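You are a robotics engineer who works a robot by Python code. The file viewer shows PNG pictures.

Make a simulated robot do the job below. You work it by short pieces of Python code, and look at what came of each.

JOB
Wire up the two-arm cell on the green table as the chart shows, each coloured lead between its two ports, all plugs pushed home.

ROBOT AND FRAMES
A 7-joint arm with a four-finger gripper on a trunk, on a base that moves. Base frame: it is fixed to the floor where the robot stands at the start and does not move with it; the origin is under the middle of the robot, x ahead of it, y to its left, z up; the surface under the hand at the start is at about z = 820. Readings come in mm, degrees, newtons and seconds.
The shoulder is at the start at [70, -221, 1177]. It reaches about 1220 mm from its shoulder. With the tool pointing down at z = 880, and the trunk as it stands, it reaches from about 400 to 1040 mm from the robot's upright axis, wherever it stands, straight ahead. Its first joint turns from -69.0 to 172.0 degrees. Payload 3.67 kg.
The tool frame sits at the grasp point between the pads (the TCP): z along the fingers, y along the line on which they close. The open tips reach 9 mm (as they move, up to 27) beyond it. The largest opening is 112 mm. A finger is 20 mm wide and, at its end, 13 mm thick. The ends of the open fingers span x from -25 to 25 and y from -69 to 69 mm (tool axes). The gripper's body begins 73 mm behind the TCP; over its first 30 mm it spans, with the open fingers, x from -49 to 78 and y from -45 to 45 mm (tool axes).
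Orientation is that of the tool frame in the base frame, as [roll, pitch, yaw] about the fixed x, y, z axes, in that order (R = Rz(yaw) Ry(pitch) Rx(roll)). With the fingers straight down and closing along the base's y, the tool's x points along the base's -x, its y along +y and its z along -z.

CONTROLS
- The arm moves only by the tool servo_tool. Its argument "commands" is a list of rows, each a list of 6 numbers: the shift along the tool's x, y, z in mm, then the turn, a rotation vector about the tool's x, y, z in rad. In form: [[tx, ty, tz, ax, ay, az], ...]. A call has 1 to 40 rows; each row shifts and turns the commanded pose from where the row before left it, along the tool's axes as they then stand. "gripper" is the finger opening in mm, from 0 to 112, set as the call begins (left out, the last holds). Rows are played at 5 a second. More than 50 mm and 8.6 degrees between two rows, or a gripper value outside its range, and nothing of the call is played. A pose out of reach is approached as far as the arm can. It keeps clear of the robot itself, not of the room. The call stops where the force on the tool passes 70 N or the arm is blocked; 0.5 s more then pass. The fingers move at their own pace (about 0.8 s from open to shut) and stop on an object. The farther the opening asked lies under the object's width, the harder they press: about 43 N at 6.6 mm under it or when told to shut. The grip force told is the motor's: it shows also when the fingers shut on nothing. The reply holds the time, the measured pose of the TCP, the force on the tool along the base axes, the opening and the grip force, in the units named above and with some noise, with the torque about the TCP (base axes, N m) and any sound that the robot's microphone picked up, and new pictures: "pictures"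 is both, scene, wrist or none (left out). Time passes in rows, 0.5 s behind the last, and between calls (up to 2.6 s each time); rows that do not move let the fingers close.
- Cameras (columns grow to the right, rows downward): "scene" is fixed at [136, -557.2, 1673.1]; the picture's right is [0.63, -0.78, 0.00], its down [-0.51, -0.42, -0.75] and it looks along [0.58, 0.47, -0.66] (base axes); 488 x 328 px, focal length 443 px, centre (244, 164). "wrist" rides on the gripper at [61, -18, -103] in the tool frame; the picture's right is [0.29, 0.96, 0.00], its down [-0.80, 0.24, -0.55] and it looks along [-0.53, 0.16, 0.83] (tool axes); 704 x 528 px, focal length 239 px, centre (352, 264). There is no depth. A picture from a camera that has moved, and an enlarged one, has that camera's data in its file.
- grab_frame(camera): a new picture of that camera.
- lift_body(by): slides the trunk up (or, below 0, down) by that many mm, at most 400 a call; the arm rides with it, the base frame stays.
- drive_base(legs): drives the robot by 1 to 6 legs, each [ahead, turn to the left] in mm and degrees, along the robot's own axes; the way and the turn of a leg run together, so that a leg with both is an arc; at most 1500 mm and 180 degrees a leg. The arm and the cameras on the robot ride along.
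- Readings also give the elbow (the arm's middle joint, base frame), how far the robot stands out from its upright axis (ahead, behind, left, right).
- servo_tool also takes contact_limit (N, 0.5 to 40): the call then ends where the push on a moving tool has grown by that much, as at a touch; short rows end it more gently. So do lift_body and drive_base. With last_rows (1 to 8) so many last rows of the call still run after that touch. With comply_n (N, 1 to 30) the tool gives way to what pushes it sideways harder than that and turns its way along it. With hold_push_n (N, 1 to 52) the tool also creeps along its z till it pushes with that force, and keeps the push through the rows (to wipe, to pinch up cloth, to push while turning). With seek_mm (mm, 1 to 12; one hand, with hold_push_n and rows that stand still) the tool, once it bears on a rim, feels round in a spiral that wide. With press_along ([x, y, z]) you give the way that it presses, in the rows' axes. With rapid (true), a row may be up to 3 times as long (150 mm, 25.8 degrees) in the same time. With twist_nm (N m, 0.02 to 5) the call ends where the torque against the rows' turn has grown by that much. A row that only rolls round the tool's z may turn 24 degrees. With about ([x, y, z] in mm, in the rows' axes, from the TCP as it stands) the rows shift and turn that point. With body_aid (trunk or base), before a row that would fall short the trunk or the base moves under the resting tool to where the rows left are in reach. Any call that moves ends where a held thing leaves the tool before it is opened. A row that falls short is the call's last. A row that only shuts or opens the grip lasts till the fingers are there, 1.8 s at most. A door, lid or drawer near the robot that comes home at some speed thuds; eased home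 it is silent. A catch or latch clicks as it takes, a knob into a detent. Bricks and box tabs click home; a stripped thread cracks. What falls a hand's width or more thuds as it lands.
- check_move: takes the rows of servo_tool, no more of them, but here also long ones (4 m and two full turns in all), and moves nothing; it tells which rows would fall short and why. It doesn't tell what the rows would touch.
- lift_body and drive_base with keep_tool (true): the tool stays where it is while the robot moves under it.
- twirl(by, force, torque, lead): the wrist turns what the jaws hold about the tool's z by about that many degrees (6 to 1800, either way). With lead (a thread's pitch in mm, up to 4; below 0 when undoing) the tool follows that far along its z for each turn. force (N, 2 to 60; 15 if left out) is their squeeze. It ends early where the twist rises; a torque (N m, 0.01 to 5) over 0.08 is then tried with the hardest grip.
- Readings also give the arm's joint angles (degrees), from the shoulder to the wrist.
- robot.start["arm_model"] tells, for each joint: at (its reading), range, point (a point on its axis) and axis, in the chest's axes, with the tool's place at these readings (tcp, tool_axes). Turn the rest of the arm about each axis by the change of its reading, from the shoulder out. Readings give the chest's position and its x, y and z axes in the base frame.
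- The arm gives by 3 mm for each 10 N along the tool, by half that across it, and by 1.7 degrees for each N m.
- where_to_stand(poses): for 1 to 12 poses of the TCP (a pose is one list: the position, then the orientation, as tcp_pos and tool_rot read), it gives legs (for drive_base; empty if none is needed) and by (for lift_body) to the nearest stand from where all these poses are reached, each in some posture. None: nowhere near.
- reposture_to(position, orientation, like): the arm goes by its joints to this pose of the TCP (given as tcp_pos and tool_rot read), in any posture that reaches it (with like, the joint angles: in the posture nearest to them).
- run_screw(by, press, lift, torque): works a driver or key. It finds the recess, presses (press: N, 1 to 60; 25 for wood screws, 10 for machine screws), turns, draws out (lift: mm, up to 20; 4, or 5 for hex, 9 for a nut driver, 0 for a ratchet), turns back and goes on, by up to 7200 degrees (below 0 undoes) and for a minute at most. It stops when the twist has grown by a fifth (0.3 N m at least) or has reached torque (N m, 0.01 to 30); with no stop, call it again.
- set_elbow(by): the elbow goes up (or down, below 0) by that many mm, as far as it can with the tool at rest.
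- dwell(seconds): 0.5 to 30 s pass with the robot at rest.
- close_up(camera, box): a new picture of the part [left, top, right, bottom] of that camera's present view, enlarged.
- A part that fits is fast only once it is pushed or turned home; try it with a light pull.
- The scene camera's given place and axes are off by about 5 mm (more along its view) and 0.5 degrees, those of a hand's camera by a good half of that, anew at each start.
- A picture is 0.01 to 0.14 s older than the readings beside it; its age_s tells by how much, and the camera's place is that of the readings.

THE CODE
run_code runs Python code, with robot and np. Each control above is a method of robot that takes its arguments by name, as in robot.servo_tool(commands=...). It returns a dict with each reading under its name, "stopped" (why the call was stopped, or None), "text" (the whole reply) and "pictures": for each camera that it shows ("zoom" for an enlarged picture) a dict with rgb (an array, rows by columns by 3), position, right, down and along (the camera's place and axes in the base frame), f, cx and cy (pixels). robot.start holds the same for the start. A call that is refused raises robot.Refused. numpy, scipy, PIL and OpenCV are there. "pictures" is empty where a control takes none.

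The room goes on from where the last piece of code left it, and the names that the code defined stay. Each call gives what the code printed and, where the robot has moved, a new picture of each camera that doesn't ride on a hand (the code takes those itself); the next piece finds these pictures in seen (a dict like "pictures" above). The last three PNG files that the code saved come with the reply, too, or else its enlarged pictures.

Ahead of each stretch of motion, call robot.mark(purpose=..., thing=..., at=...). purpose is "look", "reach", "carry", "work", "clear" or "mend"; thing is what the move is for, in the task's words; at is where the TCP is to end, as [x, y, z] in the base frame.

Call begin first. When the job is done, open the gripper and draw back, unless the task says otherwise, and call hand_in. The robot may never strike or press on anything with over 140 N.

Request:
begin()

```text
The code runs in /workdir/runs/start0.
clock: 0.0
tcp_pos: [512.5, 159.1, 1163.7]
tool_rot: [-180.0, 0.1, 179.9]
force: [0.6, 0.0, -0.9]
moment: [-0.02, 0.03, -0.01]
opening: 111.8
gripper_force: 0.1
joint angles: [161.8, -6.0, 44.0, 112.0, -10.8, -51.2, 50.4]
elbow: [254.7, -140.7, 1658.7]
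trunk travel left (down, up): [-625.0, 215.0]
robot x, y, heading: [-2.0, 3.1, 0.1]
stands out: [582.0, 280.0, 300.0, 300.0]
chest position: [0.5, -0.8, 1177.2]
chest axes: [[1.0, 0.0, -0.0001], [0.0, 1.0, 0.0001], [0.0001, -0.0001, 1.0]]
at 0 s; pictures: scene
```

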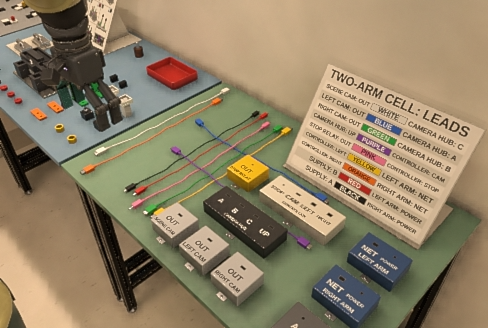

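```python
import numpy as np
from PIL import Image
print(robot.start.keys())
print(robot.start['arm_model'])
for k,v in robot.start['pictures'].items():
    print(k,{a:b for a,b in v.items() if a!='rgb'})
def save(p,name,scale=1):
    im=Image.fromarray(np.asarray(p['rgb']).astype(np.uint8))
    if scale!=1: im=im.resize((int(im.width*scale),int(im.height*scale)),Image.LANCZOS)
    im.save(name)
r=robot.close_up(camera='scene',box=[280,55,488,250]); print(r['text']); 
print({a:b for a,b in r['pictures']['zoom'].items() if a!='rgb'}, r['pictures']['zoom']['rgb'].shape)
save(r['pictures']['zoom'],'chart.png')
r=robot.close_up(camera='scene',box=[70,80,330,260]);save(r['pictures']['zoom'],'leads.png')
r=robot.grab_frame(camera='wrist');save(r['pictures']['wrist'],'w.png')
print({a:b for a,b in r['pictures']['wrist'].items() if a!='rgb'})
```

```text
dict_keys(['stopped', 'text', 'clock', 'tcp_pos', 'tool_rot', 'force', 'moment', 'opening', 'gripper_force', 'joint angles', 'elbow', 'trunk travel left (down, up)', 'robot x, y, heading', 'stands out', 'chest position', 'chest axes', 'pictures', 'arm_model'])
{'at': [161.81, -5.95, 43.95, 112.04, -10.78, -51.21, 50.41], 'range': [[-66.0, 170.0], [-23.0, 147.0], [-147.0, 147.0], [2.0, 144.0], [-164.0, 164.0], [-115.0, 115.0], [-172.0, 172.0]], 'point': [[69.9, -136.1, 0.1], [69.9, -221.4, 0.1], [118.3, -205.2, 147.5], [255.4, -142.1, 480.8], [351.3, -36.8, 412.6], [513.5, 159.3, 208.2], [513.5, 159.3, 153.2]], 'axis': [[0.0, -1.0, 0.0001], [0.9501, 0.0, -0.3121], [0.3104, 0.1038, 0.9449], [-0.6827, 0.716, 0.1456], [0.4967, 0.6009, -0.6262], [0.7709, -0.637, 0.0002], [0.0003, 0.0001, -1.0]], 'slides': [False, False, False, False, False, False, False], 'tcp': [513.5, 159.3, -13.3], 'tool_axes': [[-1.0, -0.0004, -0.0003], [-0.0004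, 1.0, 0.0001], [0.0003, 0.0001, -1.0]]}
scene {'position': array([ 136. , -557.2, 1673.1]), 'right': array([ 0.632, -0.775,  0.   ]), 'down': array([-0.5147, -0.4197, -0.7476]), 'along': array([ 0.5794,  0.4725, -0.6641]), 'f': 442.7, 'cx': 244.0, 'cy': 164.0, 'age_s': 0.052}
wrist {'position': array([ 451.9,  142.2, 1266.6]), 'right': array([-2.889e-01,  9.574e-01, -5.000e-04]), 'down': array([0.7972, 0.241 , 0.5535]), 'along': array([ 0.5301,  0.1596, -0.8328]), 'f': 238.6, 'cx': 352.0, 'cy': 264.0, 'age_s': 0.026}
1.68 times; it has an f, cx and cy of its own
{'position': array([ 136. , -557.2, 1673.1]), 'right': array([ 0.632, -0.775,  0.   ]), 'down': array([-0.5147, -0.4197, -0.7476]), 'along': array([ 0.5794,  0.4725, -0.6641]), 'f': 744.6, 'cx': 77.6, 'cy': 183.3, 'age_s': 0.052} (328, 488, 3)
{'position': array([ 451.9,  142.2, 1266.6]), 'right': array([-2.889e-01,  9.574e-01, -5.000e-04]), 'down': array([0.7972, 0.241 , 0.5535]), 'along': array([ 0.5301,  0.1596, -0.8328]), 'f': 238.6, 'cx': 352.0, 'cy': 264.0, 'age_s': 0.026}
at 0 s; pictures: chart.png, leads.png, w.png
```

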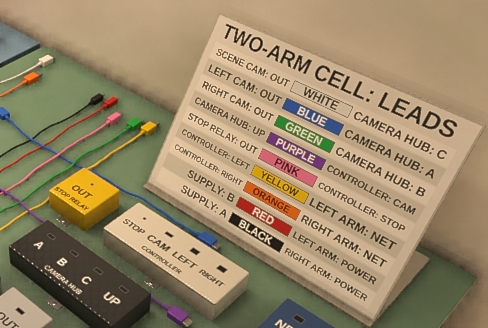

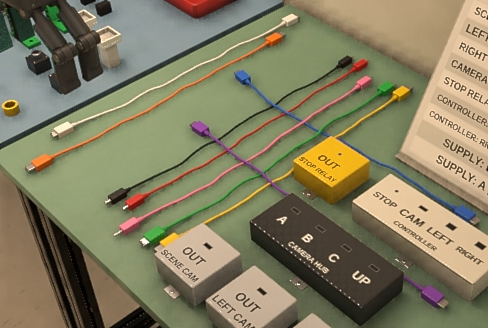

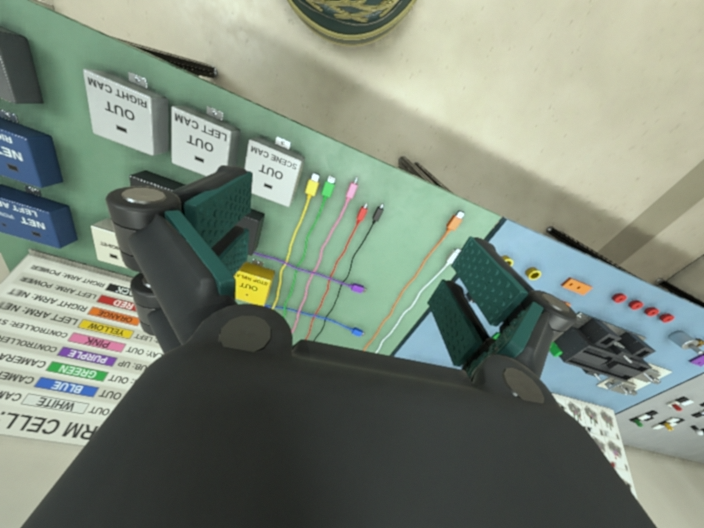

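```python
def zoom(cam,box,name=None,scale=2):
    r=robot.close_up(camera=cam,box=box); p=r['pictures']['zoom']
    if name: save(p,name,scale)
    return p
z1=zoom('scene',[305,70,425,150],'a.png')
z2=zoom('scene',[290,130,440,230],'b.png')
z3=zoom('scene',[370,100,488,230],'c.png')
```

```text
at 0 s; pictures: a.png, b.png, c.png
```

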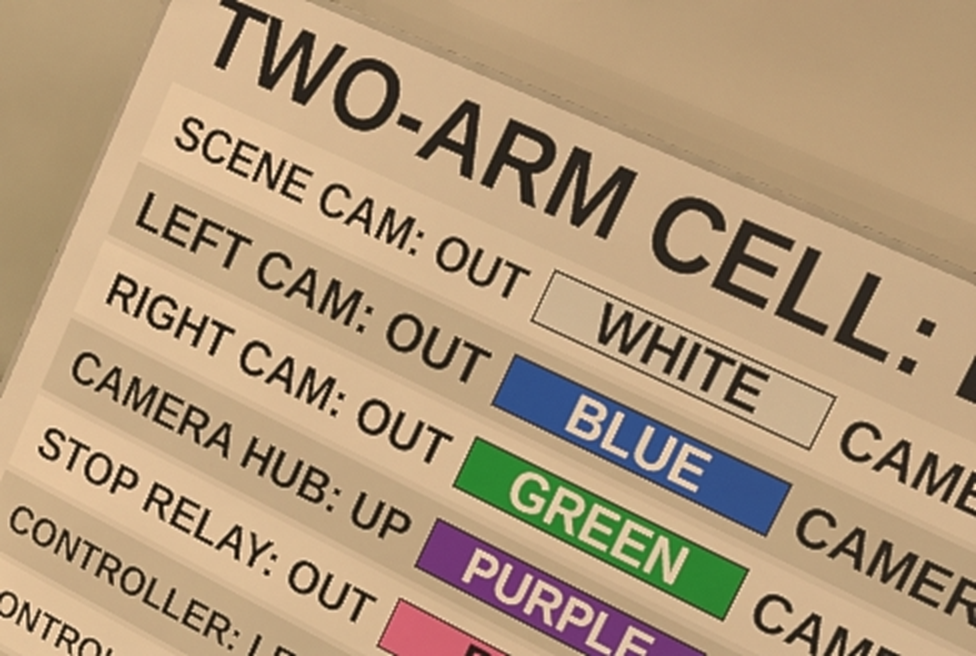

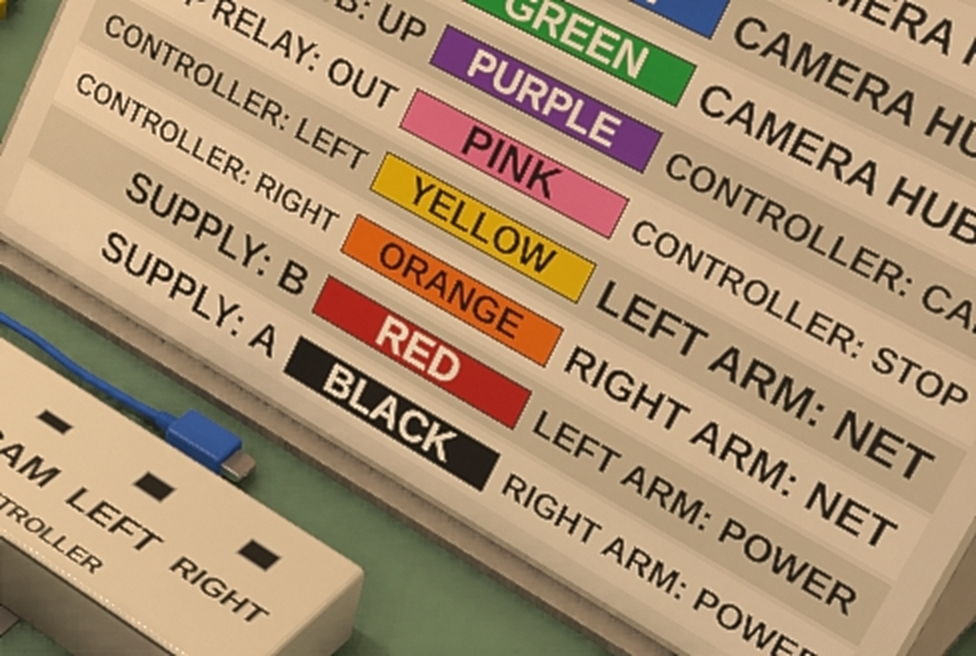

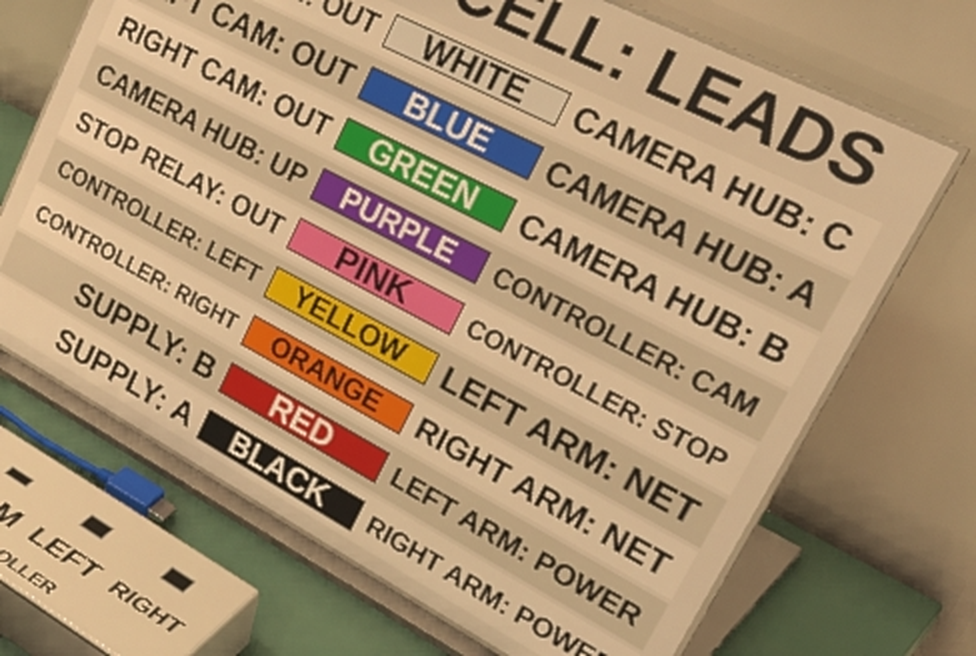

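```python
z1=zoom('scene',[70,135,152,190],'a.png')
z2=zoom('scene',[112,170,194,225],'b.png')
z3=zoom('scene',[220,95,302,150],'c.png')
```

```text
at 0 s; pictures: a.png, b.png, c.png
```

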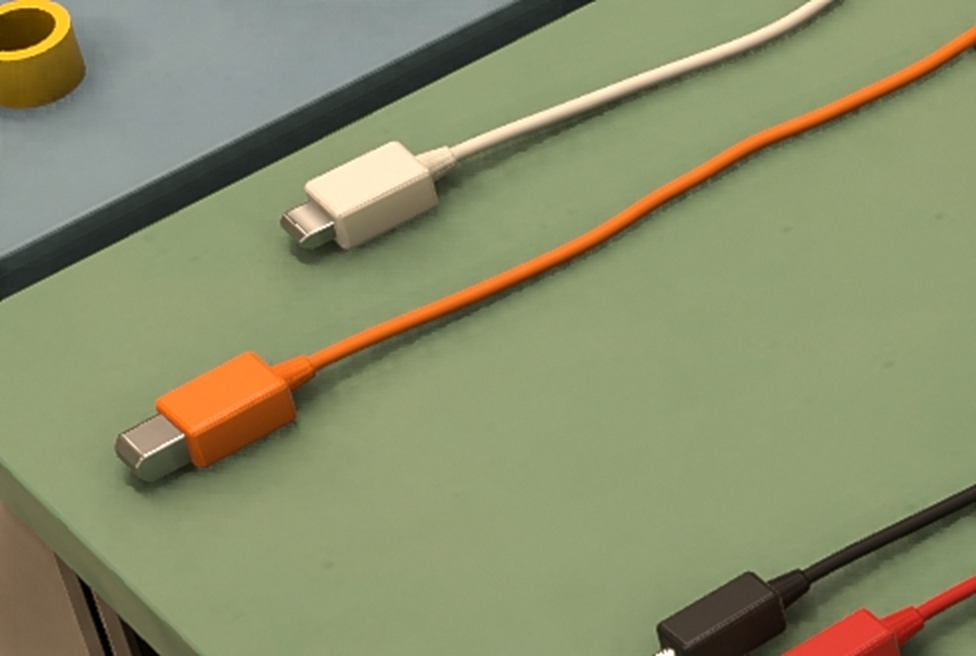

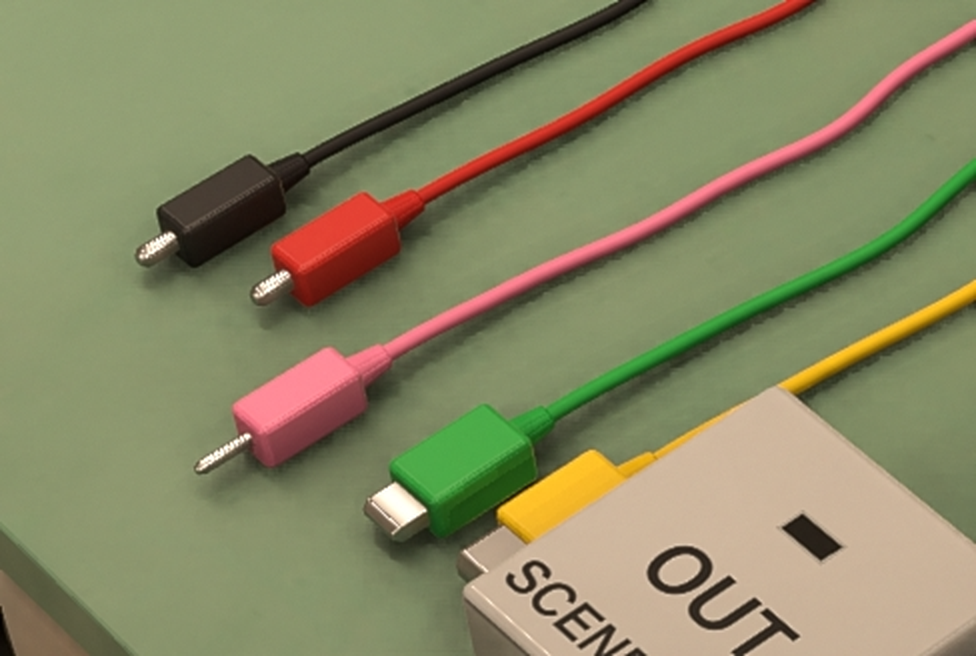

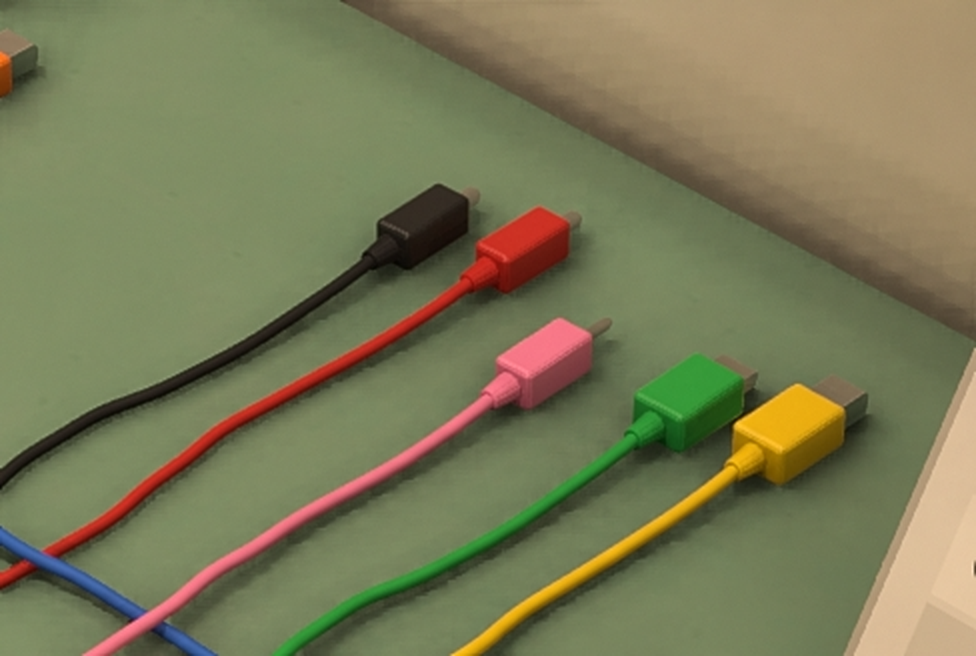

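```python
z1=zoom('scene',[160,80,242,165],'a.png')
z2=zoom('scene',[195,145,345,255],'b.png')
z3=zoom('scene',[250,215,420,328],'c.png')
```

```text
at 0 s; pictures: a.png, b.png, c.png
```

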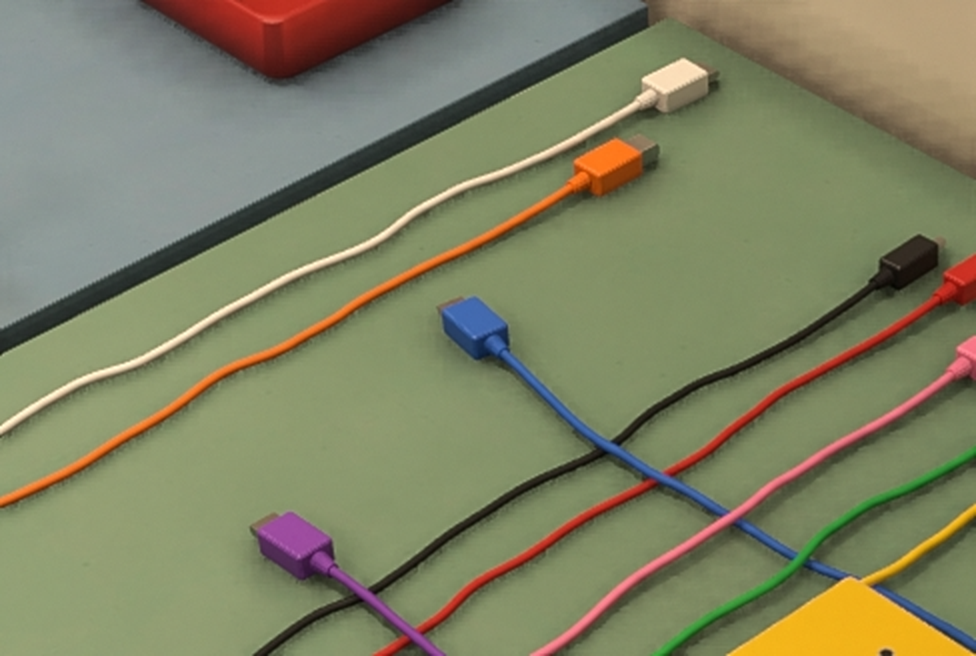

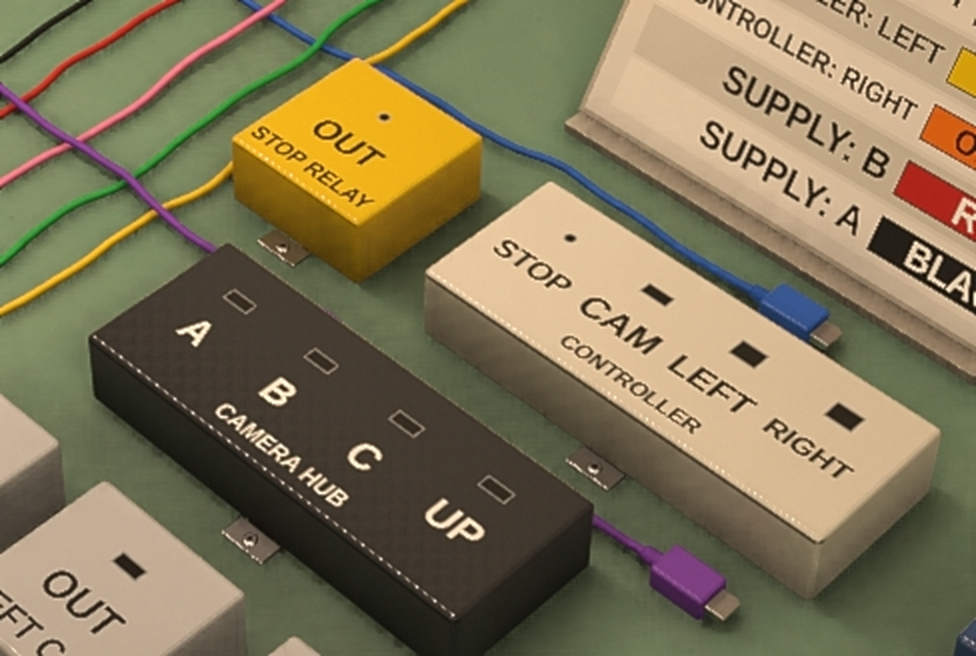

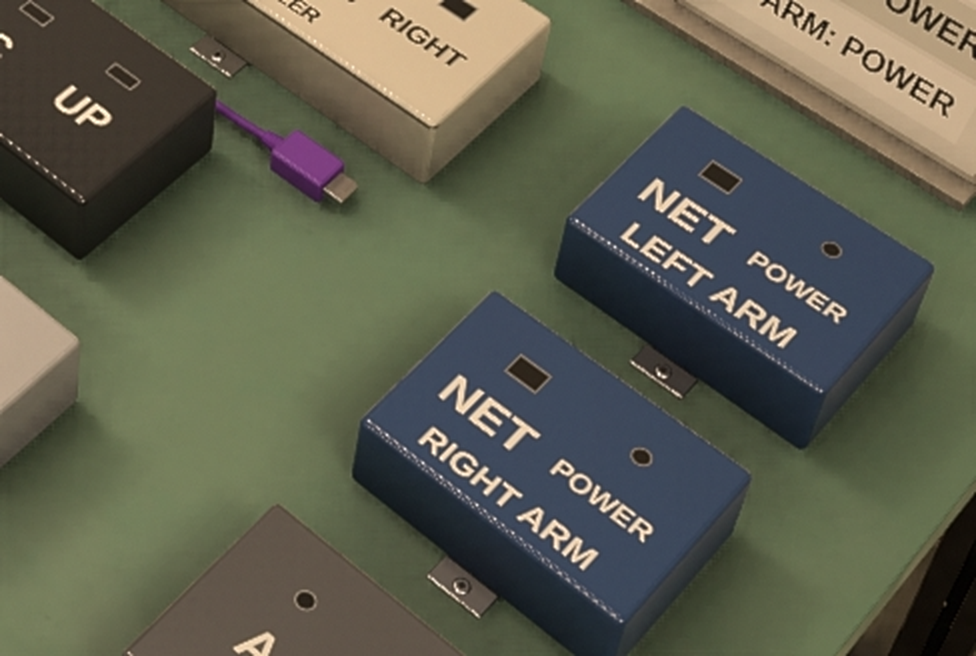

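```python
import cv2
from scipy.spatial.transform import Rotation as Rot
def ray(p,u,v):
    d=np.array(p['along'])+np.array(p['right'])*(u-p['cx'])/p['f']+np.array(p['down'])*(v-p['cy'])/p['f']
    return np.array(p['position'],float),d/np.linalg.norm(d)
def bp(p,u,v,z):
    o,d=ray(p,u,v); return o+d*(z-o[2])/d[2]
def proj(p,X):
    X=np.asarray(X,float)-np.array(p['position'])
    zz=X@np.array(p['along'])
    return np.stack([p['cx']+p['f']*(X@np.array(p['right']))/zz,p['cy']+p['f']*(X@np.array(p['down']))/zz],-1)
def tri(obs):
    A=np.zeros((3,3));b=np.zeros(3)
    rs=[ray(*o) for o in obs]
    for o,d in rs:
        M=np.eye(3)-np.outer(d,d);A+=M;b+=M@o
    X=np.linalg.solve(A,b)
    return X,[np.linalg.norm(np.cross(X-o,d)) for o,d in rs]
def topdown(ps,z,x0,x1,y0,y1,s=1.0,grid=50):
    # image: up=+x, left=+y
    H=int((x1-x0)*s);W=int((y1-y0)*s)
    xs=x1-(np.arange(H)+.5)/s; ys=y1-(np.arange(W)+.5)/s
    X=np.stack(list(np.meshgrid(xs,ys,indexing='ij'))+[np.full((H,W),z)],-1)
    out=np.zeros((H,W,3),np.uint8)
    for p in ps:
        uv=proj(p,X).astype(np.float32)-0.5
        im=np.asarray(p['rgb']).astype(np.uint8)
        o=cv2.remap(im,uv[...,0],uv[...,1],cv2.INTER_CUBIC)
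        m=(uv[...,0]>=1)&(uv[...,0]<im.shape[1]-2)&(uv[...,1]>=1)&(uv[...,1]<im.shape[0]-2)&((X-p['position'])@p['along']>0)
        out[m]=o[m]
    if grid:
        for x in np.arange(np.ceil(x0/grid)*grid,x1,grid):
            r=int((x1-x)*s); ov=out.copy(); cv2.line(ov,(0,r),(W,r),(255,255,255),1); out=cv2.addWeighted(ov,.3,out,.7,0); cv2.putText(out,str(int(x)),(2,r-2),0,.4,(0,255,255),1)
        for y in np.arange(np.ceil(y0/grid)*grid,y1,grid):
            c=int((y1-y)*s); ov=out.copy(); cv2.line(ov,(c,0),(c,H),(255,255,255),1); out=cv2.addWeighted(ov,.3,out,.7,0); cv2.putText(out,str(int(y)),(c+2,12),0,.4,(0,255,255),1)
    return out
def scene_tiles():
    T=[]
    for v in range(0,328,76):
        for u in range(40,488,112):
            u1=min(u+122,488);v1=min(v+82,328)
            T.append(zoom('scene',[u1-122,v1-82,u1,v1]))
    return T
T0=scene_tiles()
W0=robot.grab_frame(camera='wrist')['pictures']['wrist']
Image.fromarray(topdown(T0,826,300,1000,-650,450,1.2)).save('a.png')
Image.fromarray(topdown([W0],826,300,1000,-650,450,1.2)).save('b.png')
```

```text
at 0 s; pictures: a.png, b.png
```

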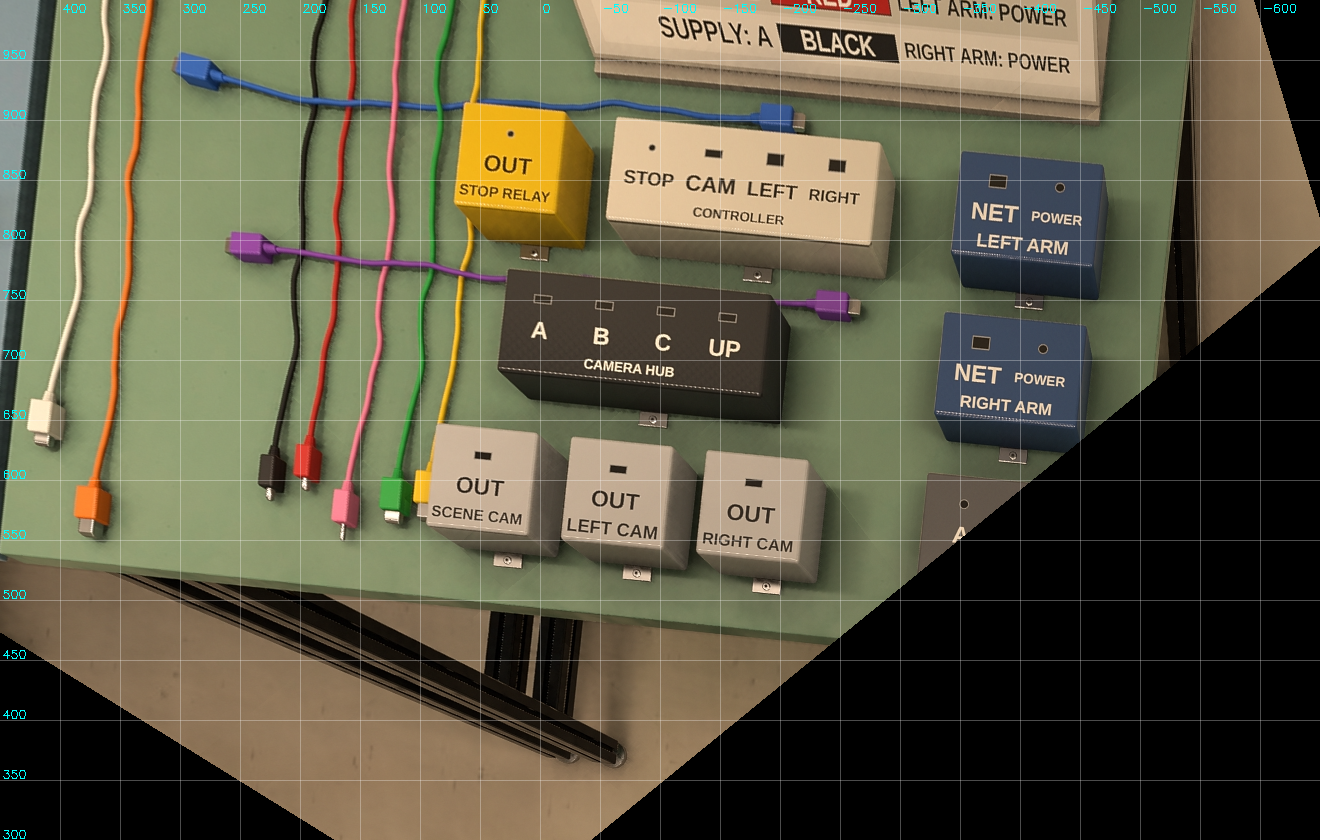

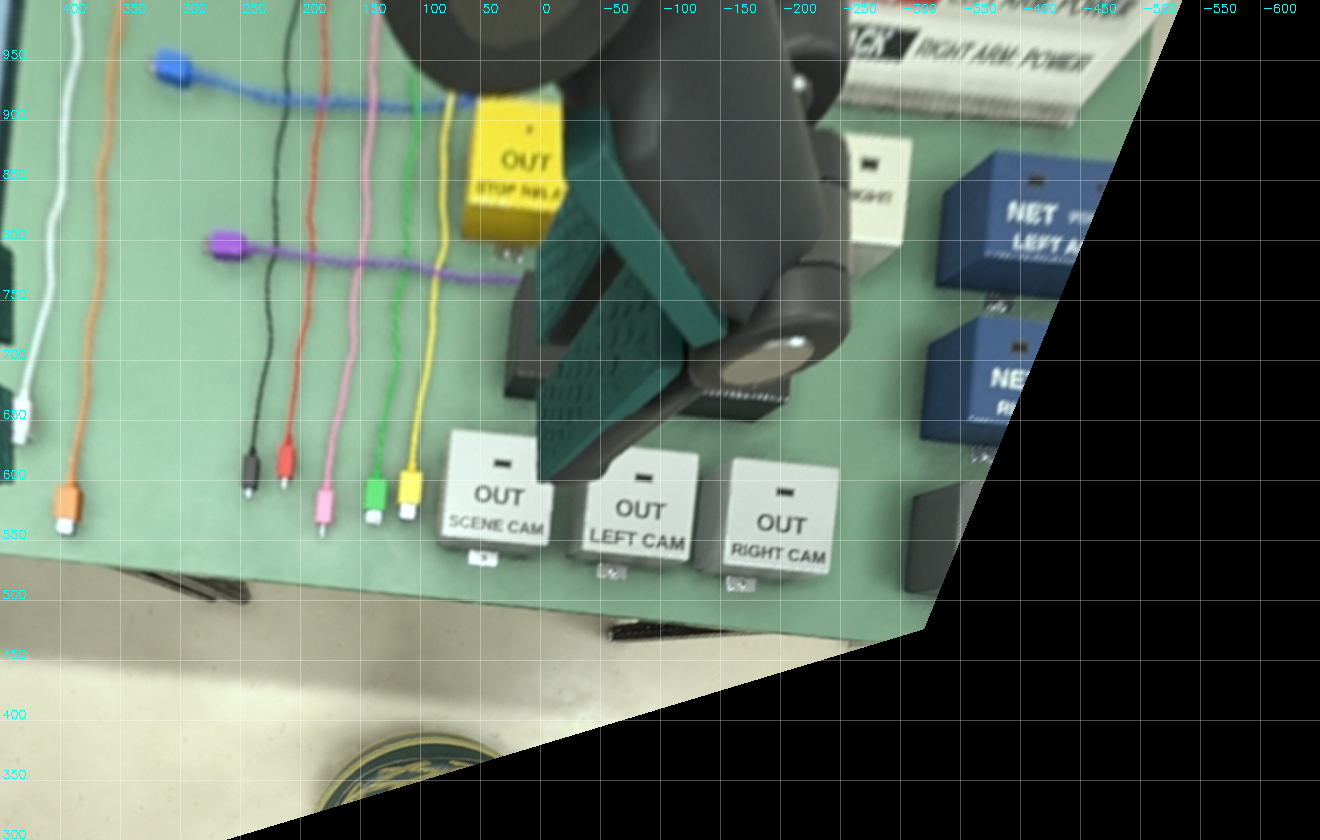

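```python
z1=zoom('scene',[0,0,200,140],'a.png')
z2=zoom('scene',[50,60,150,140],'b.png')
Image.fromarray(topdown(T0,826,700,1200,-250,450,1.8)).save('c.png')
```

```text
at 0 s; pictures: a.png, b.png, c.png
```

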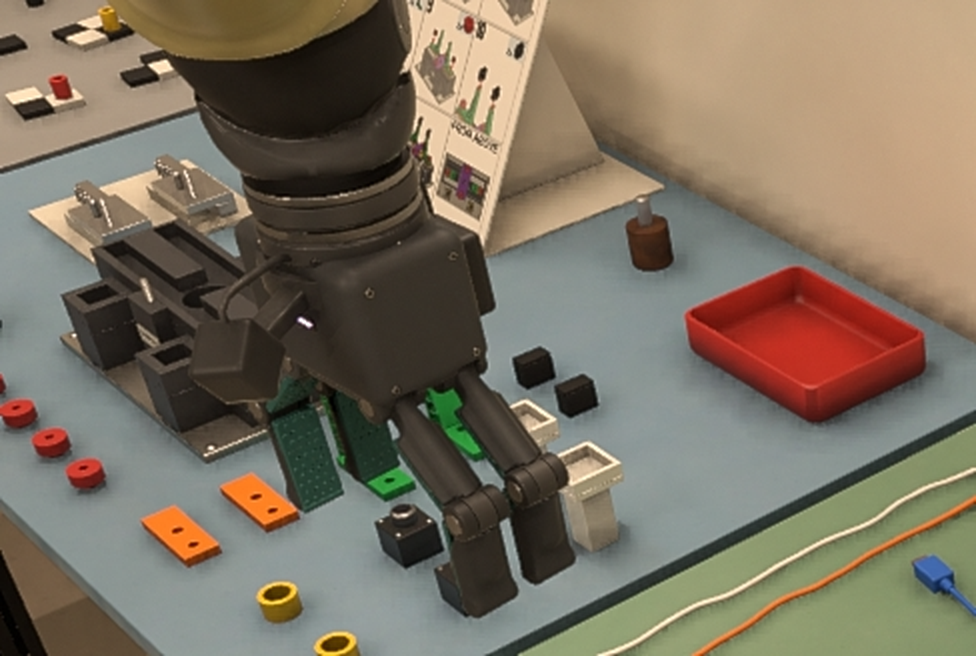

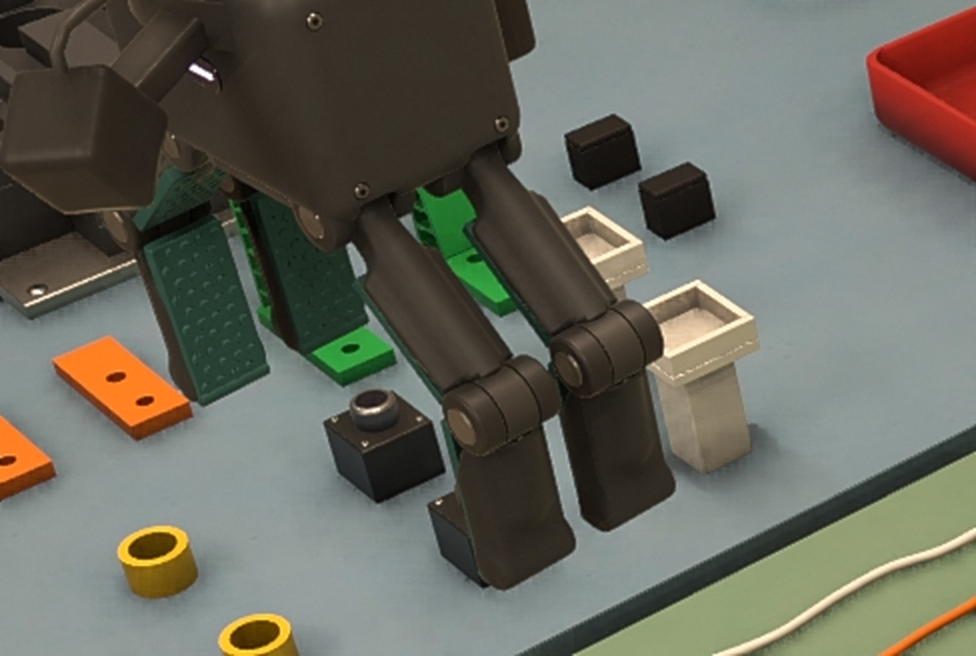

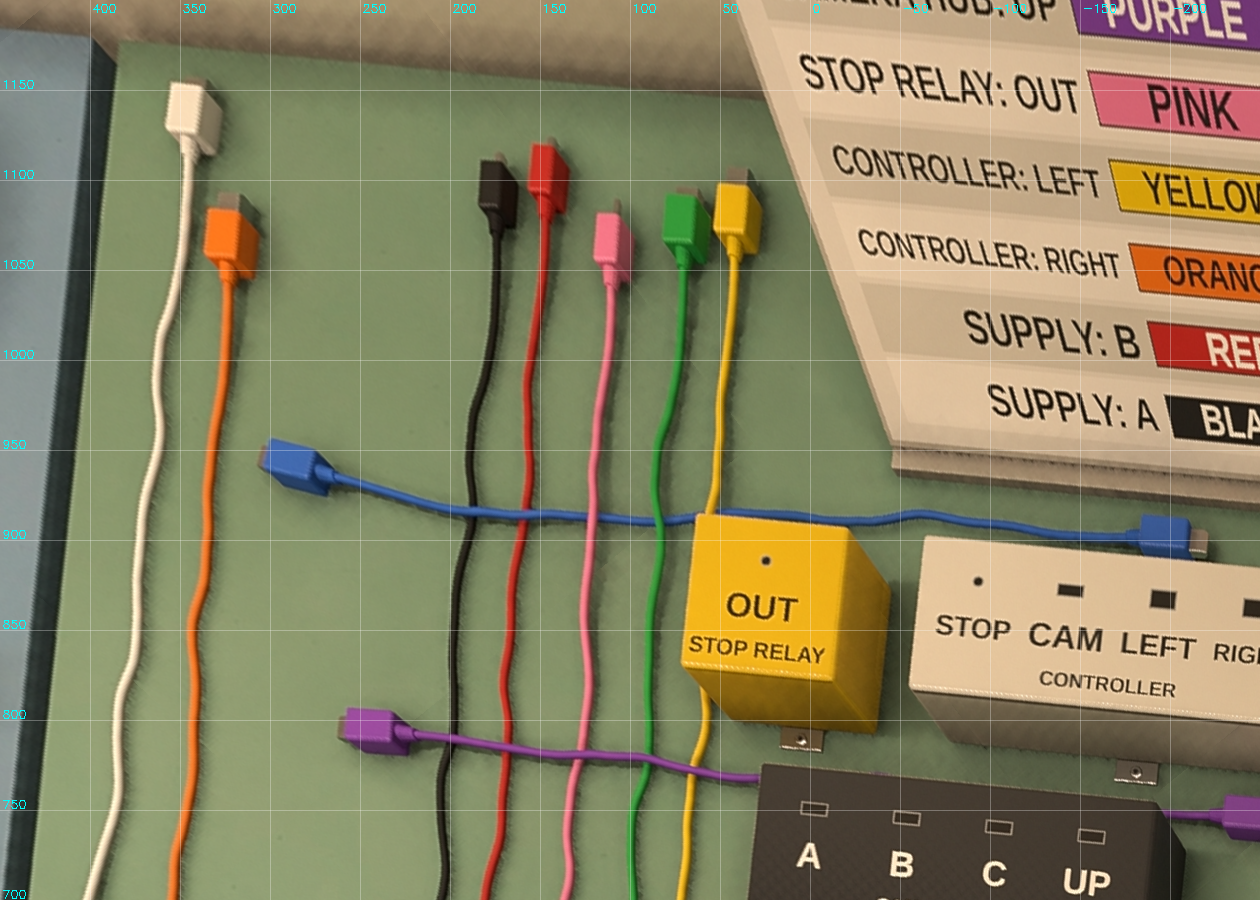

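```python
def Rof(r): return Rot.from_euler('xyz',r['tool_rot'],degrees=True).as_matrix()
def Pof(r): return np.array(r['tcp_pos'],float)
def draw(p,segs,name,scale=2,pts=None):
    im=np.asarray(p['rgb']).astype(np.uint8)
    im=cv2.resize(im,None,fx=scale,fy=scale,interpolation=cv2.INTER_CUBIC)
    for s in segs:
        uv=proj(p,np.array(s))*scale-0.5
        for a,b in zip(uv[:-1],uv[1:]):
            cv2.line(im,tuple(np.round(a*16).astype(int)),tuple(np.round(b*16).astype(int)),(255,0,255),1,cv2.LINE_AA,4)
    if pts is not None:
        for q in pts:
            uv=proj(p,q)*scale-0.5
            cv2.drawMarker(im,tuple(np.round(uv).astype(int)),(0,255,255),cv2.MARKER_CROSS,12,1)
    Image.fromarray(im).save(name)
R0=Rof(robot.start);P0=Pof(robot.start)
segs=[]
for sy in (-1,1):
    for xa,xb in((5,25),(-25,-5)):
        segs.append([P0+R0@np.array(v) for v in [(xa,56*sy,-25),(xa,56*sy,9),(xb,56*sy,9),(xb,56*sy,-25)]])
segs.append([P0+R0@np.array(v) for v in [(-49,-45,-73),(78,-45,-73),(78,45,-73),(-49,45,-73),(-49,-45,-73)]])
z2=zoom('scene',[20,30,150,140]);draw(z2,segs,'a.png',2,[P0+R0@np.array([61,-18,-103])])
draw(W0,segs[:4],'b.png',2,[P0])
z3=zoom('wrist',[90,150,290,300],'c.png',1.5)
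```

```text
at 0 s; pictures: a.png, b.png, c.png
```

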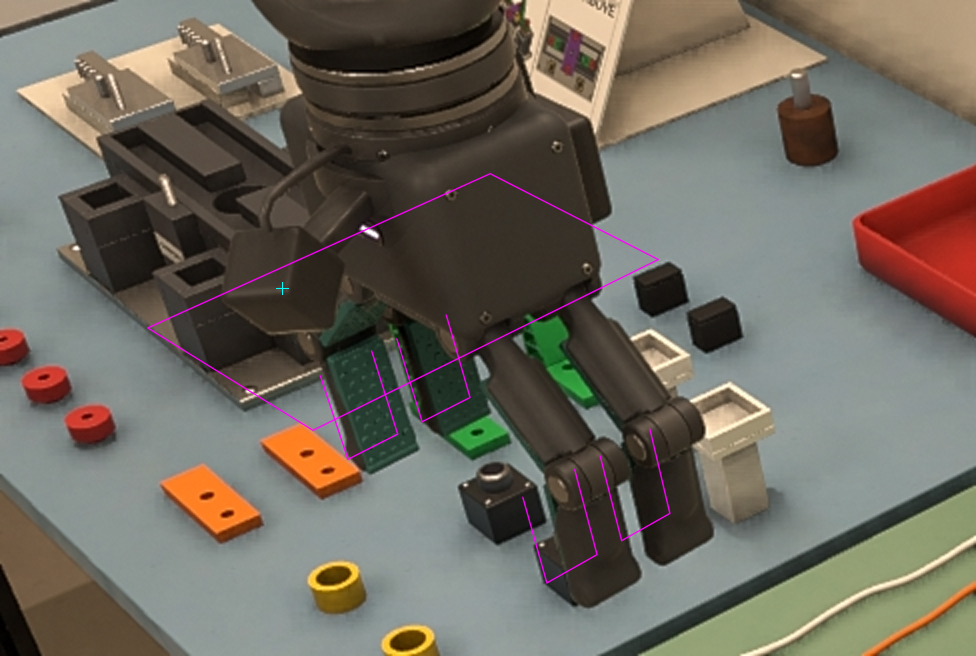

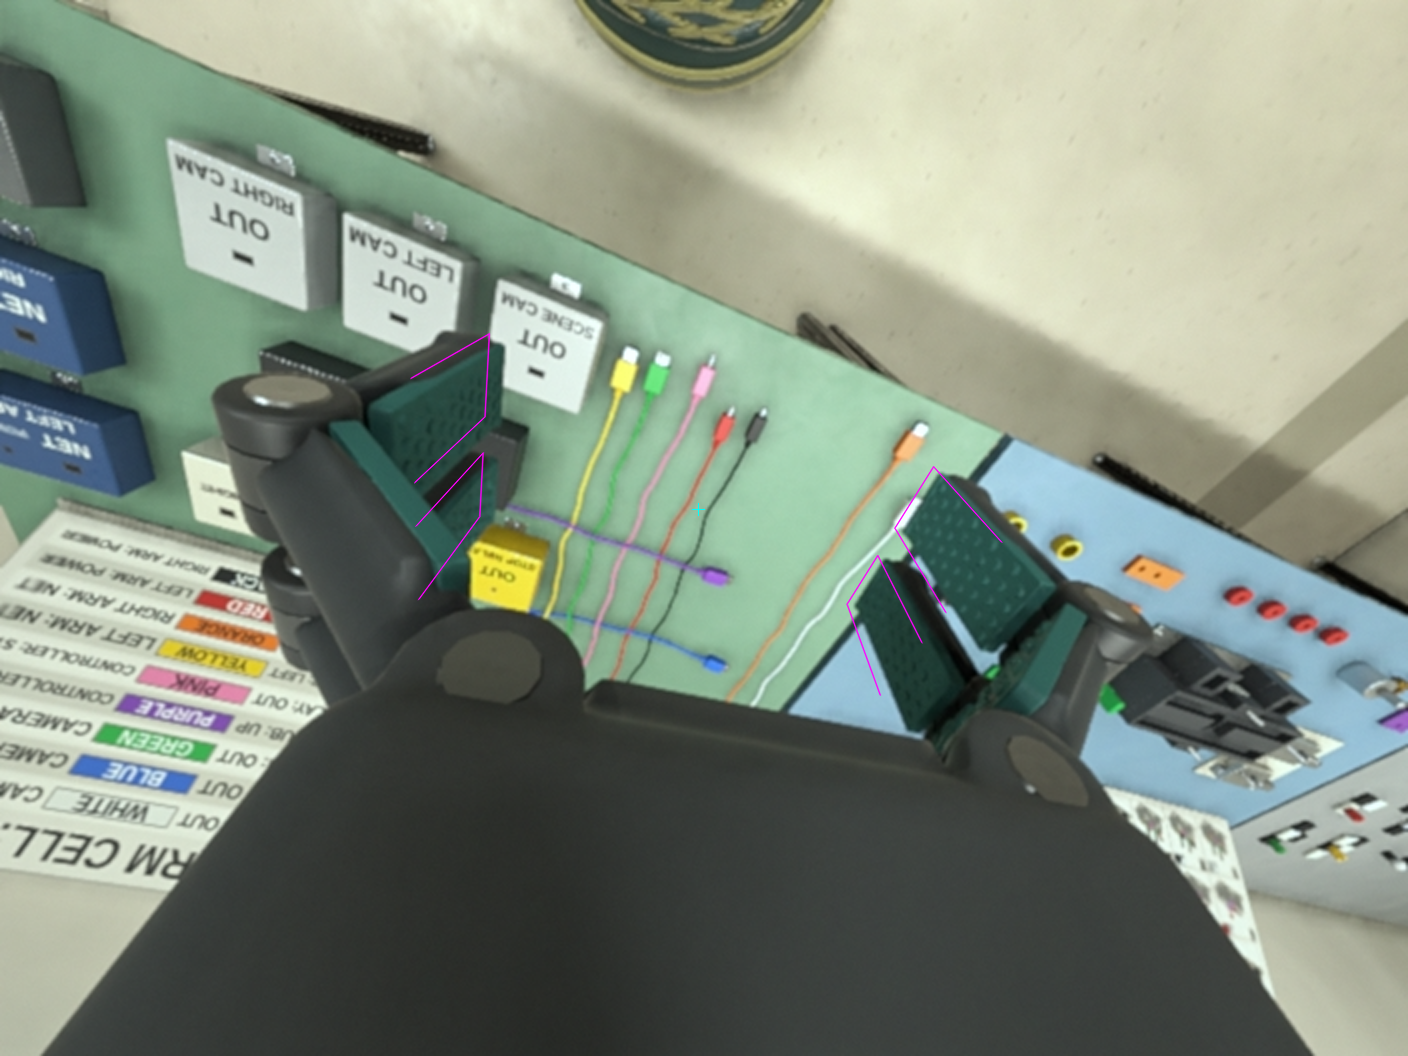

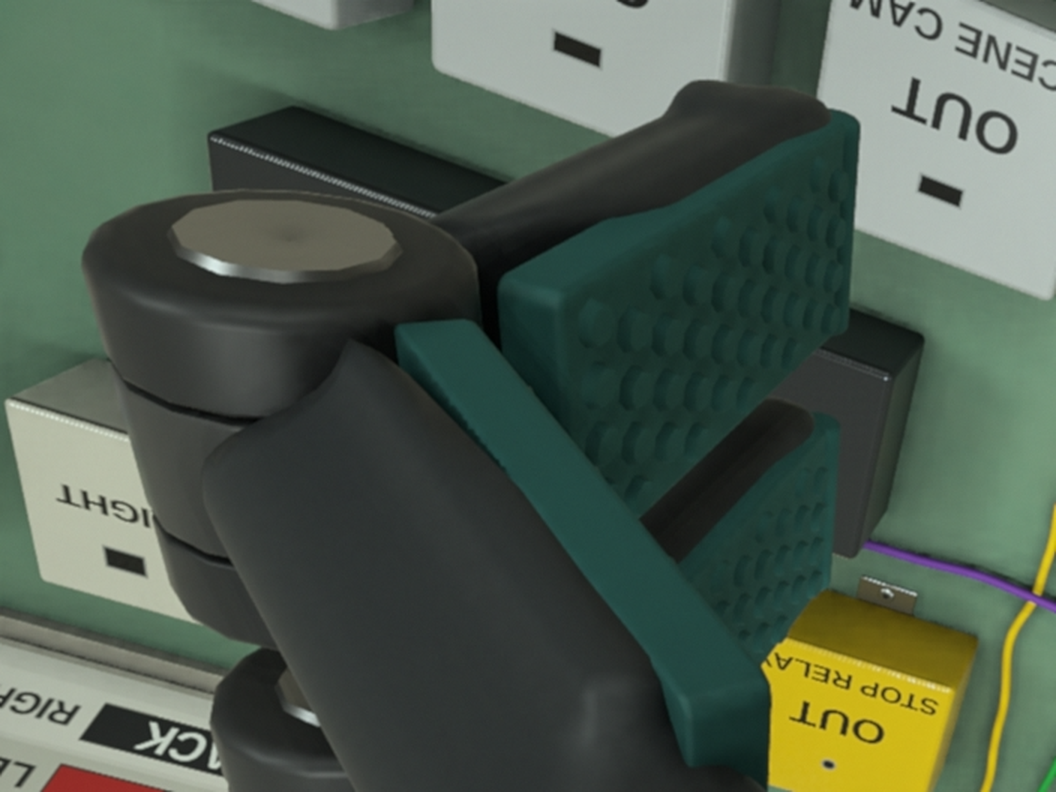

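```python
import time
AM=robot.start['arm_model']
q_at=np.radians(AM['at']);QR=np.radians(AM['range']);JP=np.array(AM['point']);JA=np.array(AM['axis']);JA/=np.linalg.norm(JA,axis=1)[:,None]
TC=np.array(AM['tcp']);TA=np.array(AM['tool_axes']).T
def rodr(k,t):
    K=np.array([[0,-k[2],k[1]],[k[2],0,-k[0]],[-k[1],k[0],0]]);return np.eye(3)+np.sin(t)*K+(1-np.cos(t))*K@K
def fk(q):
    R=np.eye(3);t=np.zeros(3);pts=[];axs=[]
    for i in range(7):
        p=R@JP[i]+t;a=R@JA[i];pts.append(p);axs.append(a)
        Ri=rodr(a,q[i]-q_at[i]);R=Ri@R;t=Ri@(t-p)+p
    return R@TC+t,R@TA,np.array(pts),np.array(axs)
print(fk(np.zeros(7))[2].round(1),fk(np.zeros(7))[3].round(2),fk(np.zeros(7))[:2])
zz=zoom('scene',[128,180,180,215],'a.png');zA=zz
zB=zoom('wrist',[290,160,400,240],'b.png',1.5)
zC=zoom('scene',[75,138,125,178],'c.png')
for z in (zA,zB,zC): print(z['f'],z['cx'],z['cy'])
```

```text
[[ 6.9900e+01 -1.3610e+02  1.0000e-01]
 [ 6.9900e+01 -2.2140e+02  1.0000e-01]
 [ 6.9900e+01 -2.2140e+02 -1.5590e+02]
 [ 3.3400e+01 -2.2130e+02 -5.1990e+02]
 [ 7.0000e+01 -2.2130e+02 -6.7350e+02]
 [ 7.0100e+01 -2.2140e+02 -9.9990e+02]
 [ 7.0100e+01 -2.2140e+02 -1.0549e+03]] [[ 0. -1.  0.]
 [-1.  0. -0.]
 [ 0. -0. -1.]
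 [ 0.  1. -0.]
 [ 0. -0. -1.]
 [-0. -1.  0.]
 [ 0. -0. -1.]] (array([   70.02503647,  -221.43402845, -1221.4460887 ]), array([[-1.00000011e+00,  1.21789966e-04,  1.28382305e-04],
       [ 1.21756357e-04,  1.00000008e+00, -2.82824094e-05],
       [-1.28345758e-04, -2.81467747e-05, -1.00000004e+00]]))
4148.5 1087.4 -149.9
1527.0 396.8 673.6
3629.9 1424.8 213.2
at 0 s; pictures: a.png, b.png, c.png
```

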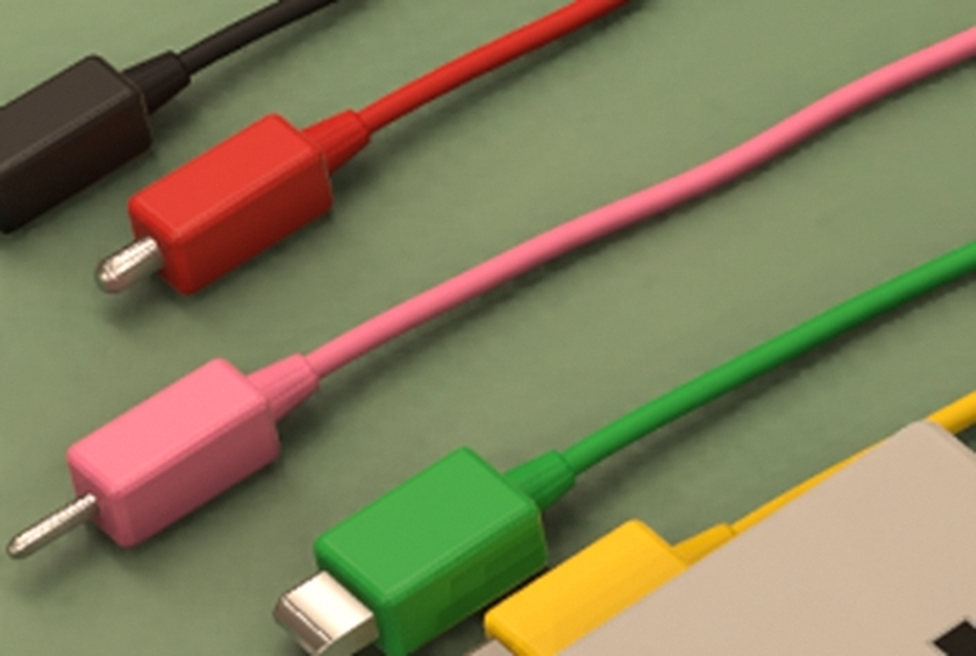

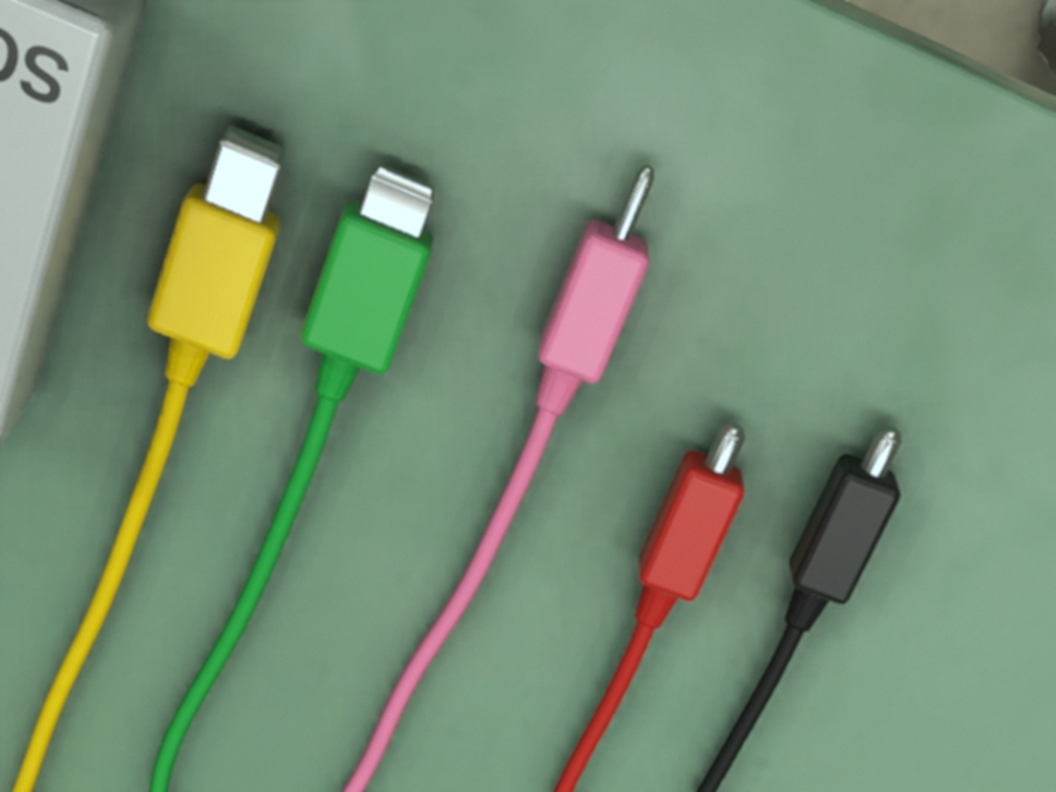

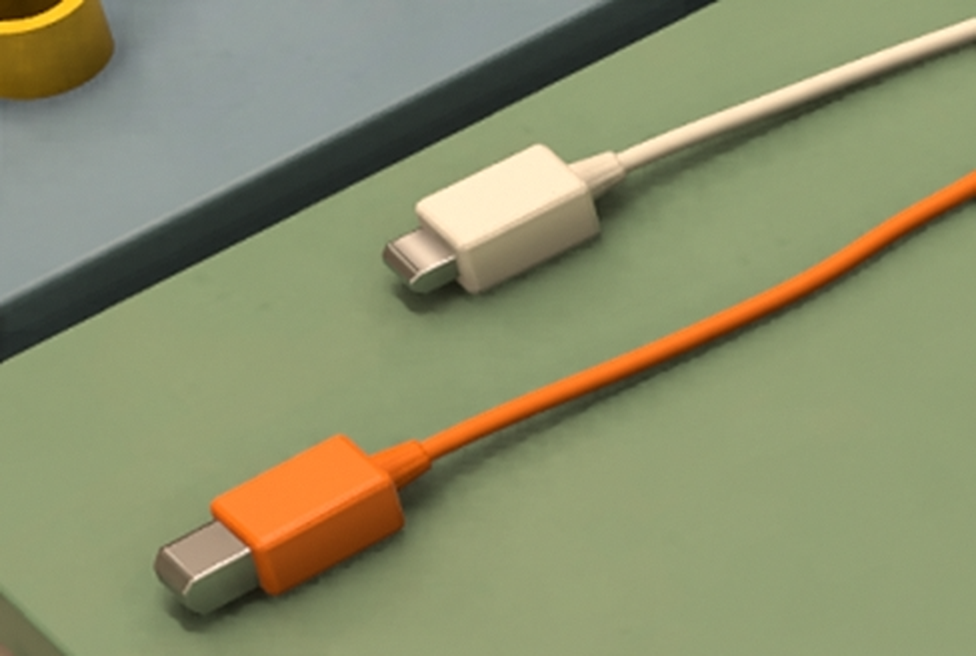

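```python
np.set_printoptions(precision=1,suppress=True,linewidth=160)
def m(p,pts,z,s): return np.array([bp(p,u/s,v/s,z) for u,v in pts])
def sides(P): return np.linalg.norm(P-np.roll(P,-1,0),axis=1)
for nm,pts in dict(yel=[(186,190),(280,221),(236,362),(146,329)],grn=[(343,207),(434,238),(388,376),(301,344)],pink=[(586,232),(650,253),(601,385),(538,362)],red=[(682,468),(746,487),(696,603),(638,583)]).items():
    P=m(zB,pts,833,1.5);print(nm,P.mean(0),sides(P))
for nm,pts in dict(grn=[(311,547),(466,444),(541,505),(386,609)],pink=[(66,451),(222,356),(272,401),(117,497)],red=[(127,200),(276,111),(327,153),(177,243)]).items():
    P=m(zA,pts,833,2);print(nm,P.mean(0),sides(P))
def height(p,top,bot,s,zb=820):
    B=bp(p,bot[0]/s,bot[1]/s,zb);o,d=ray(p,top[0]/s,top[1]/s)
    t=((B-o)[:2]@d[:2])/(d[:2]@d[:2]);return (o+t*d)[2]-zb
print(height(zA,(117,497),(126,551),2),height(zA,(177,243),(185,296),2),height(zA,(541,505),(548,562),2),height(zC,(259,542),(270,598),2),height(zC,(463,248),(472,296),2))
# tips
print(np.linalg.norm(np.diff(m(zB,[(234,210),(254,135)],827,1.5),axis=0)),np.linalg.norm(np.diff(m(zB,[(392,228),(407,177)],827,1.5),axis=0)),np.linalg.norm(np.diff(m(zB,[(620,238),(648,167)],827,1.5),axis=0)),np.linalg.norm(np.diff(m(zB,[(716,472),(735,426)],827,1.5),axis=0)))
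zD=zoom('scene',[195,145,345,255])
print(height(zD,(820,542),(808,600),2),height(zD,(359,226),(358,284),2),height(zD,(89,337),(95,398),2),height(zD,(591,507),(589,566),2))
```

```text
yel [590.6 108.8 833. ] [17.7 28.3 17.7 27.5]
grn [585.1 137.2 833. ] [17.5 27.8 17.4 27.1]
pink [575.7 179.  833. ] [12.5 26.6 12.9 26.1]
red [613.5 210.6 833. ] [13.3 26.3 12.6 25.5]
grn [585.3 118.6 833. ] [26.5 16.7 26.4 16.6]
pink [575.5 160.4 833. ] [25.9 12.1 25.7 12.2]
red [613.1 191.8 833. ] [25.7 12.3 25.7 12.2]
10.768333523961473 10.60181474602723 11.408900187507925 12.660711696660996 11.085336110553726
14.280167161872601 9.812202293316018 13.868763615345745 10.031804611504542
36.64732069881177 36.57648652378418 38.31900320397335 36.81982930021525
at 0 s; pictures: 042_zoom.png
```

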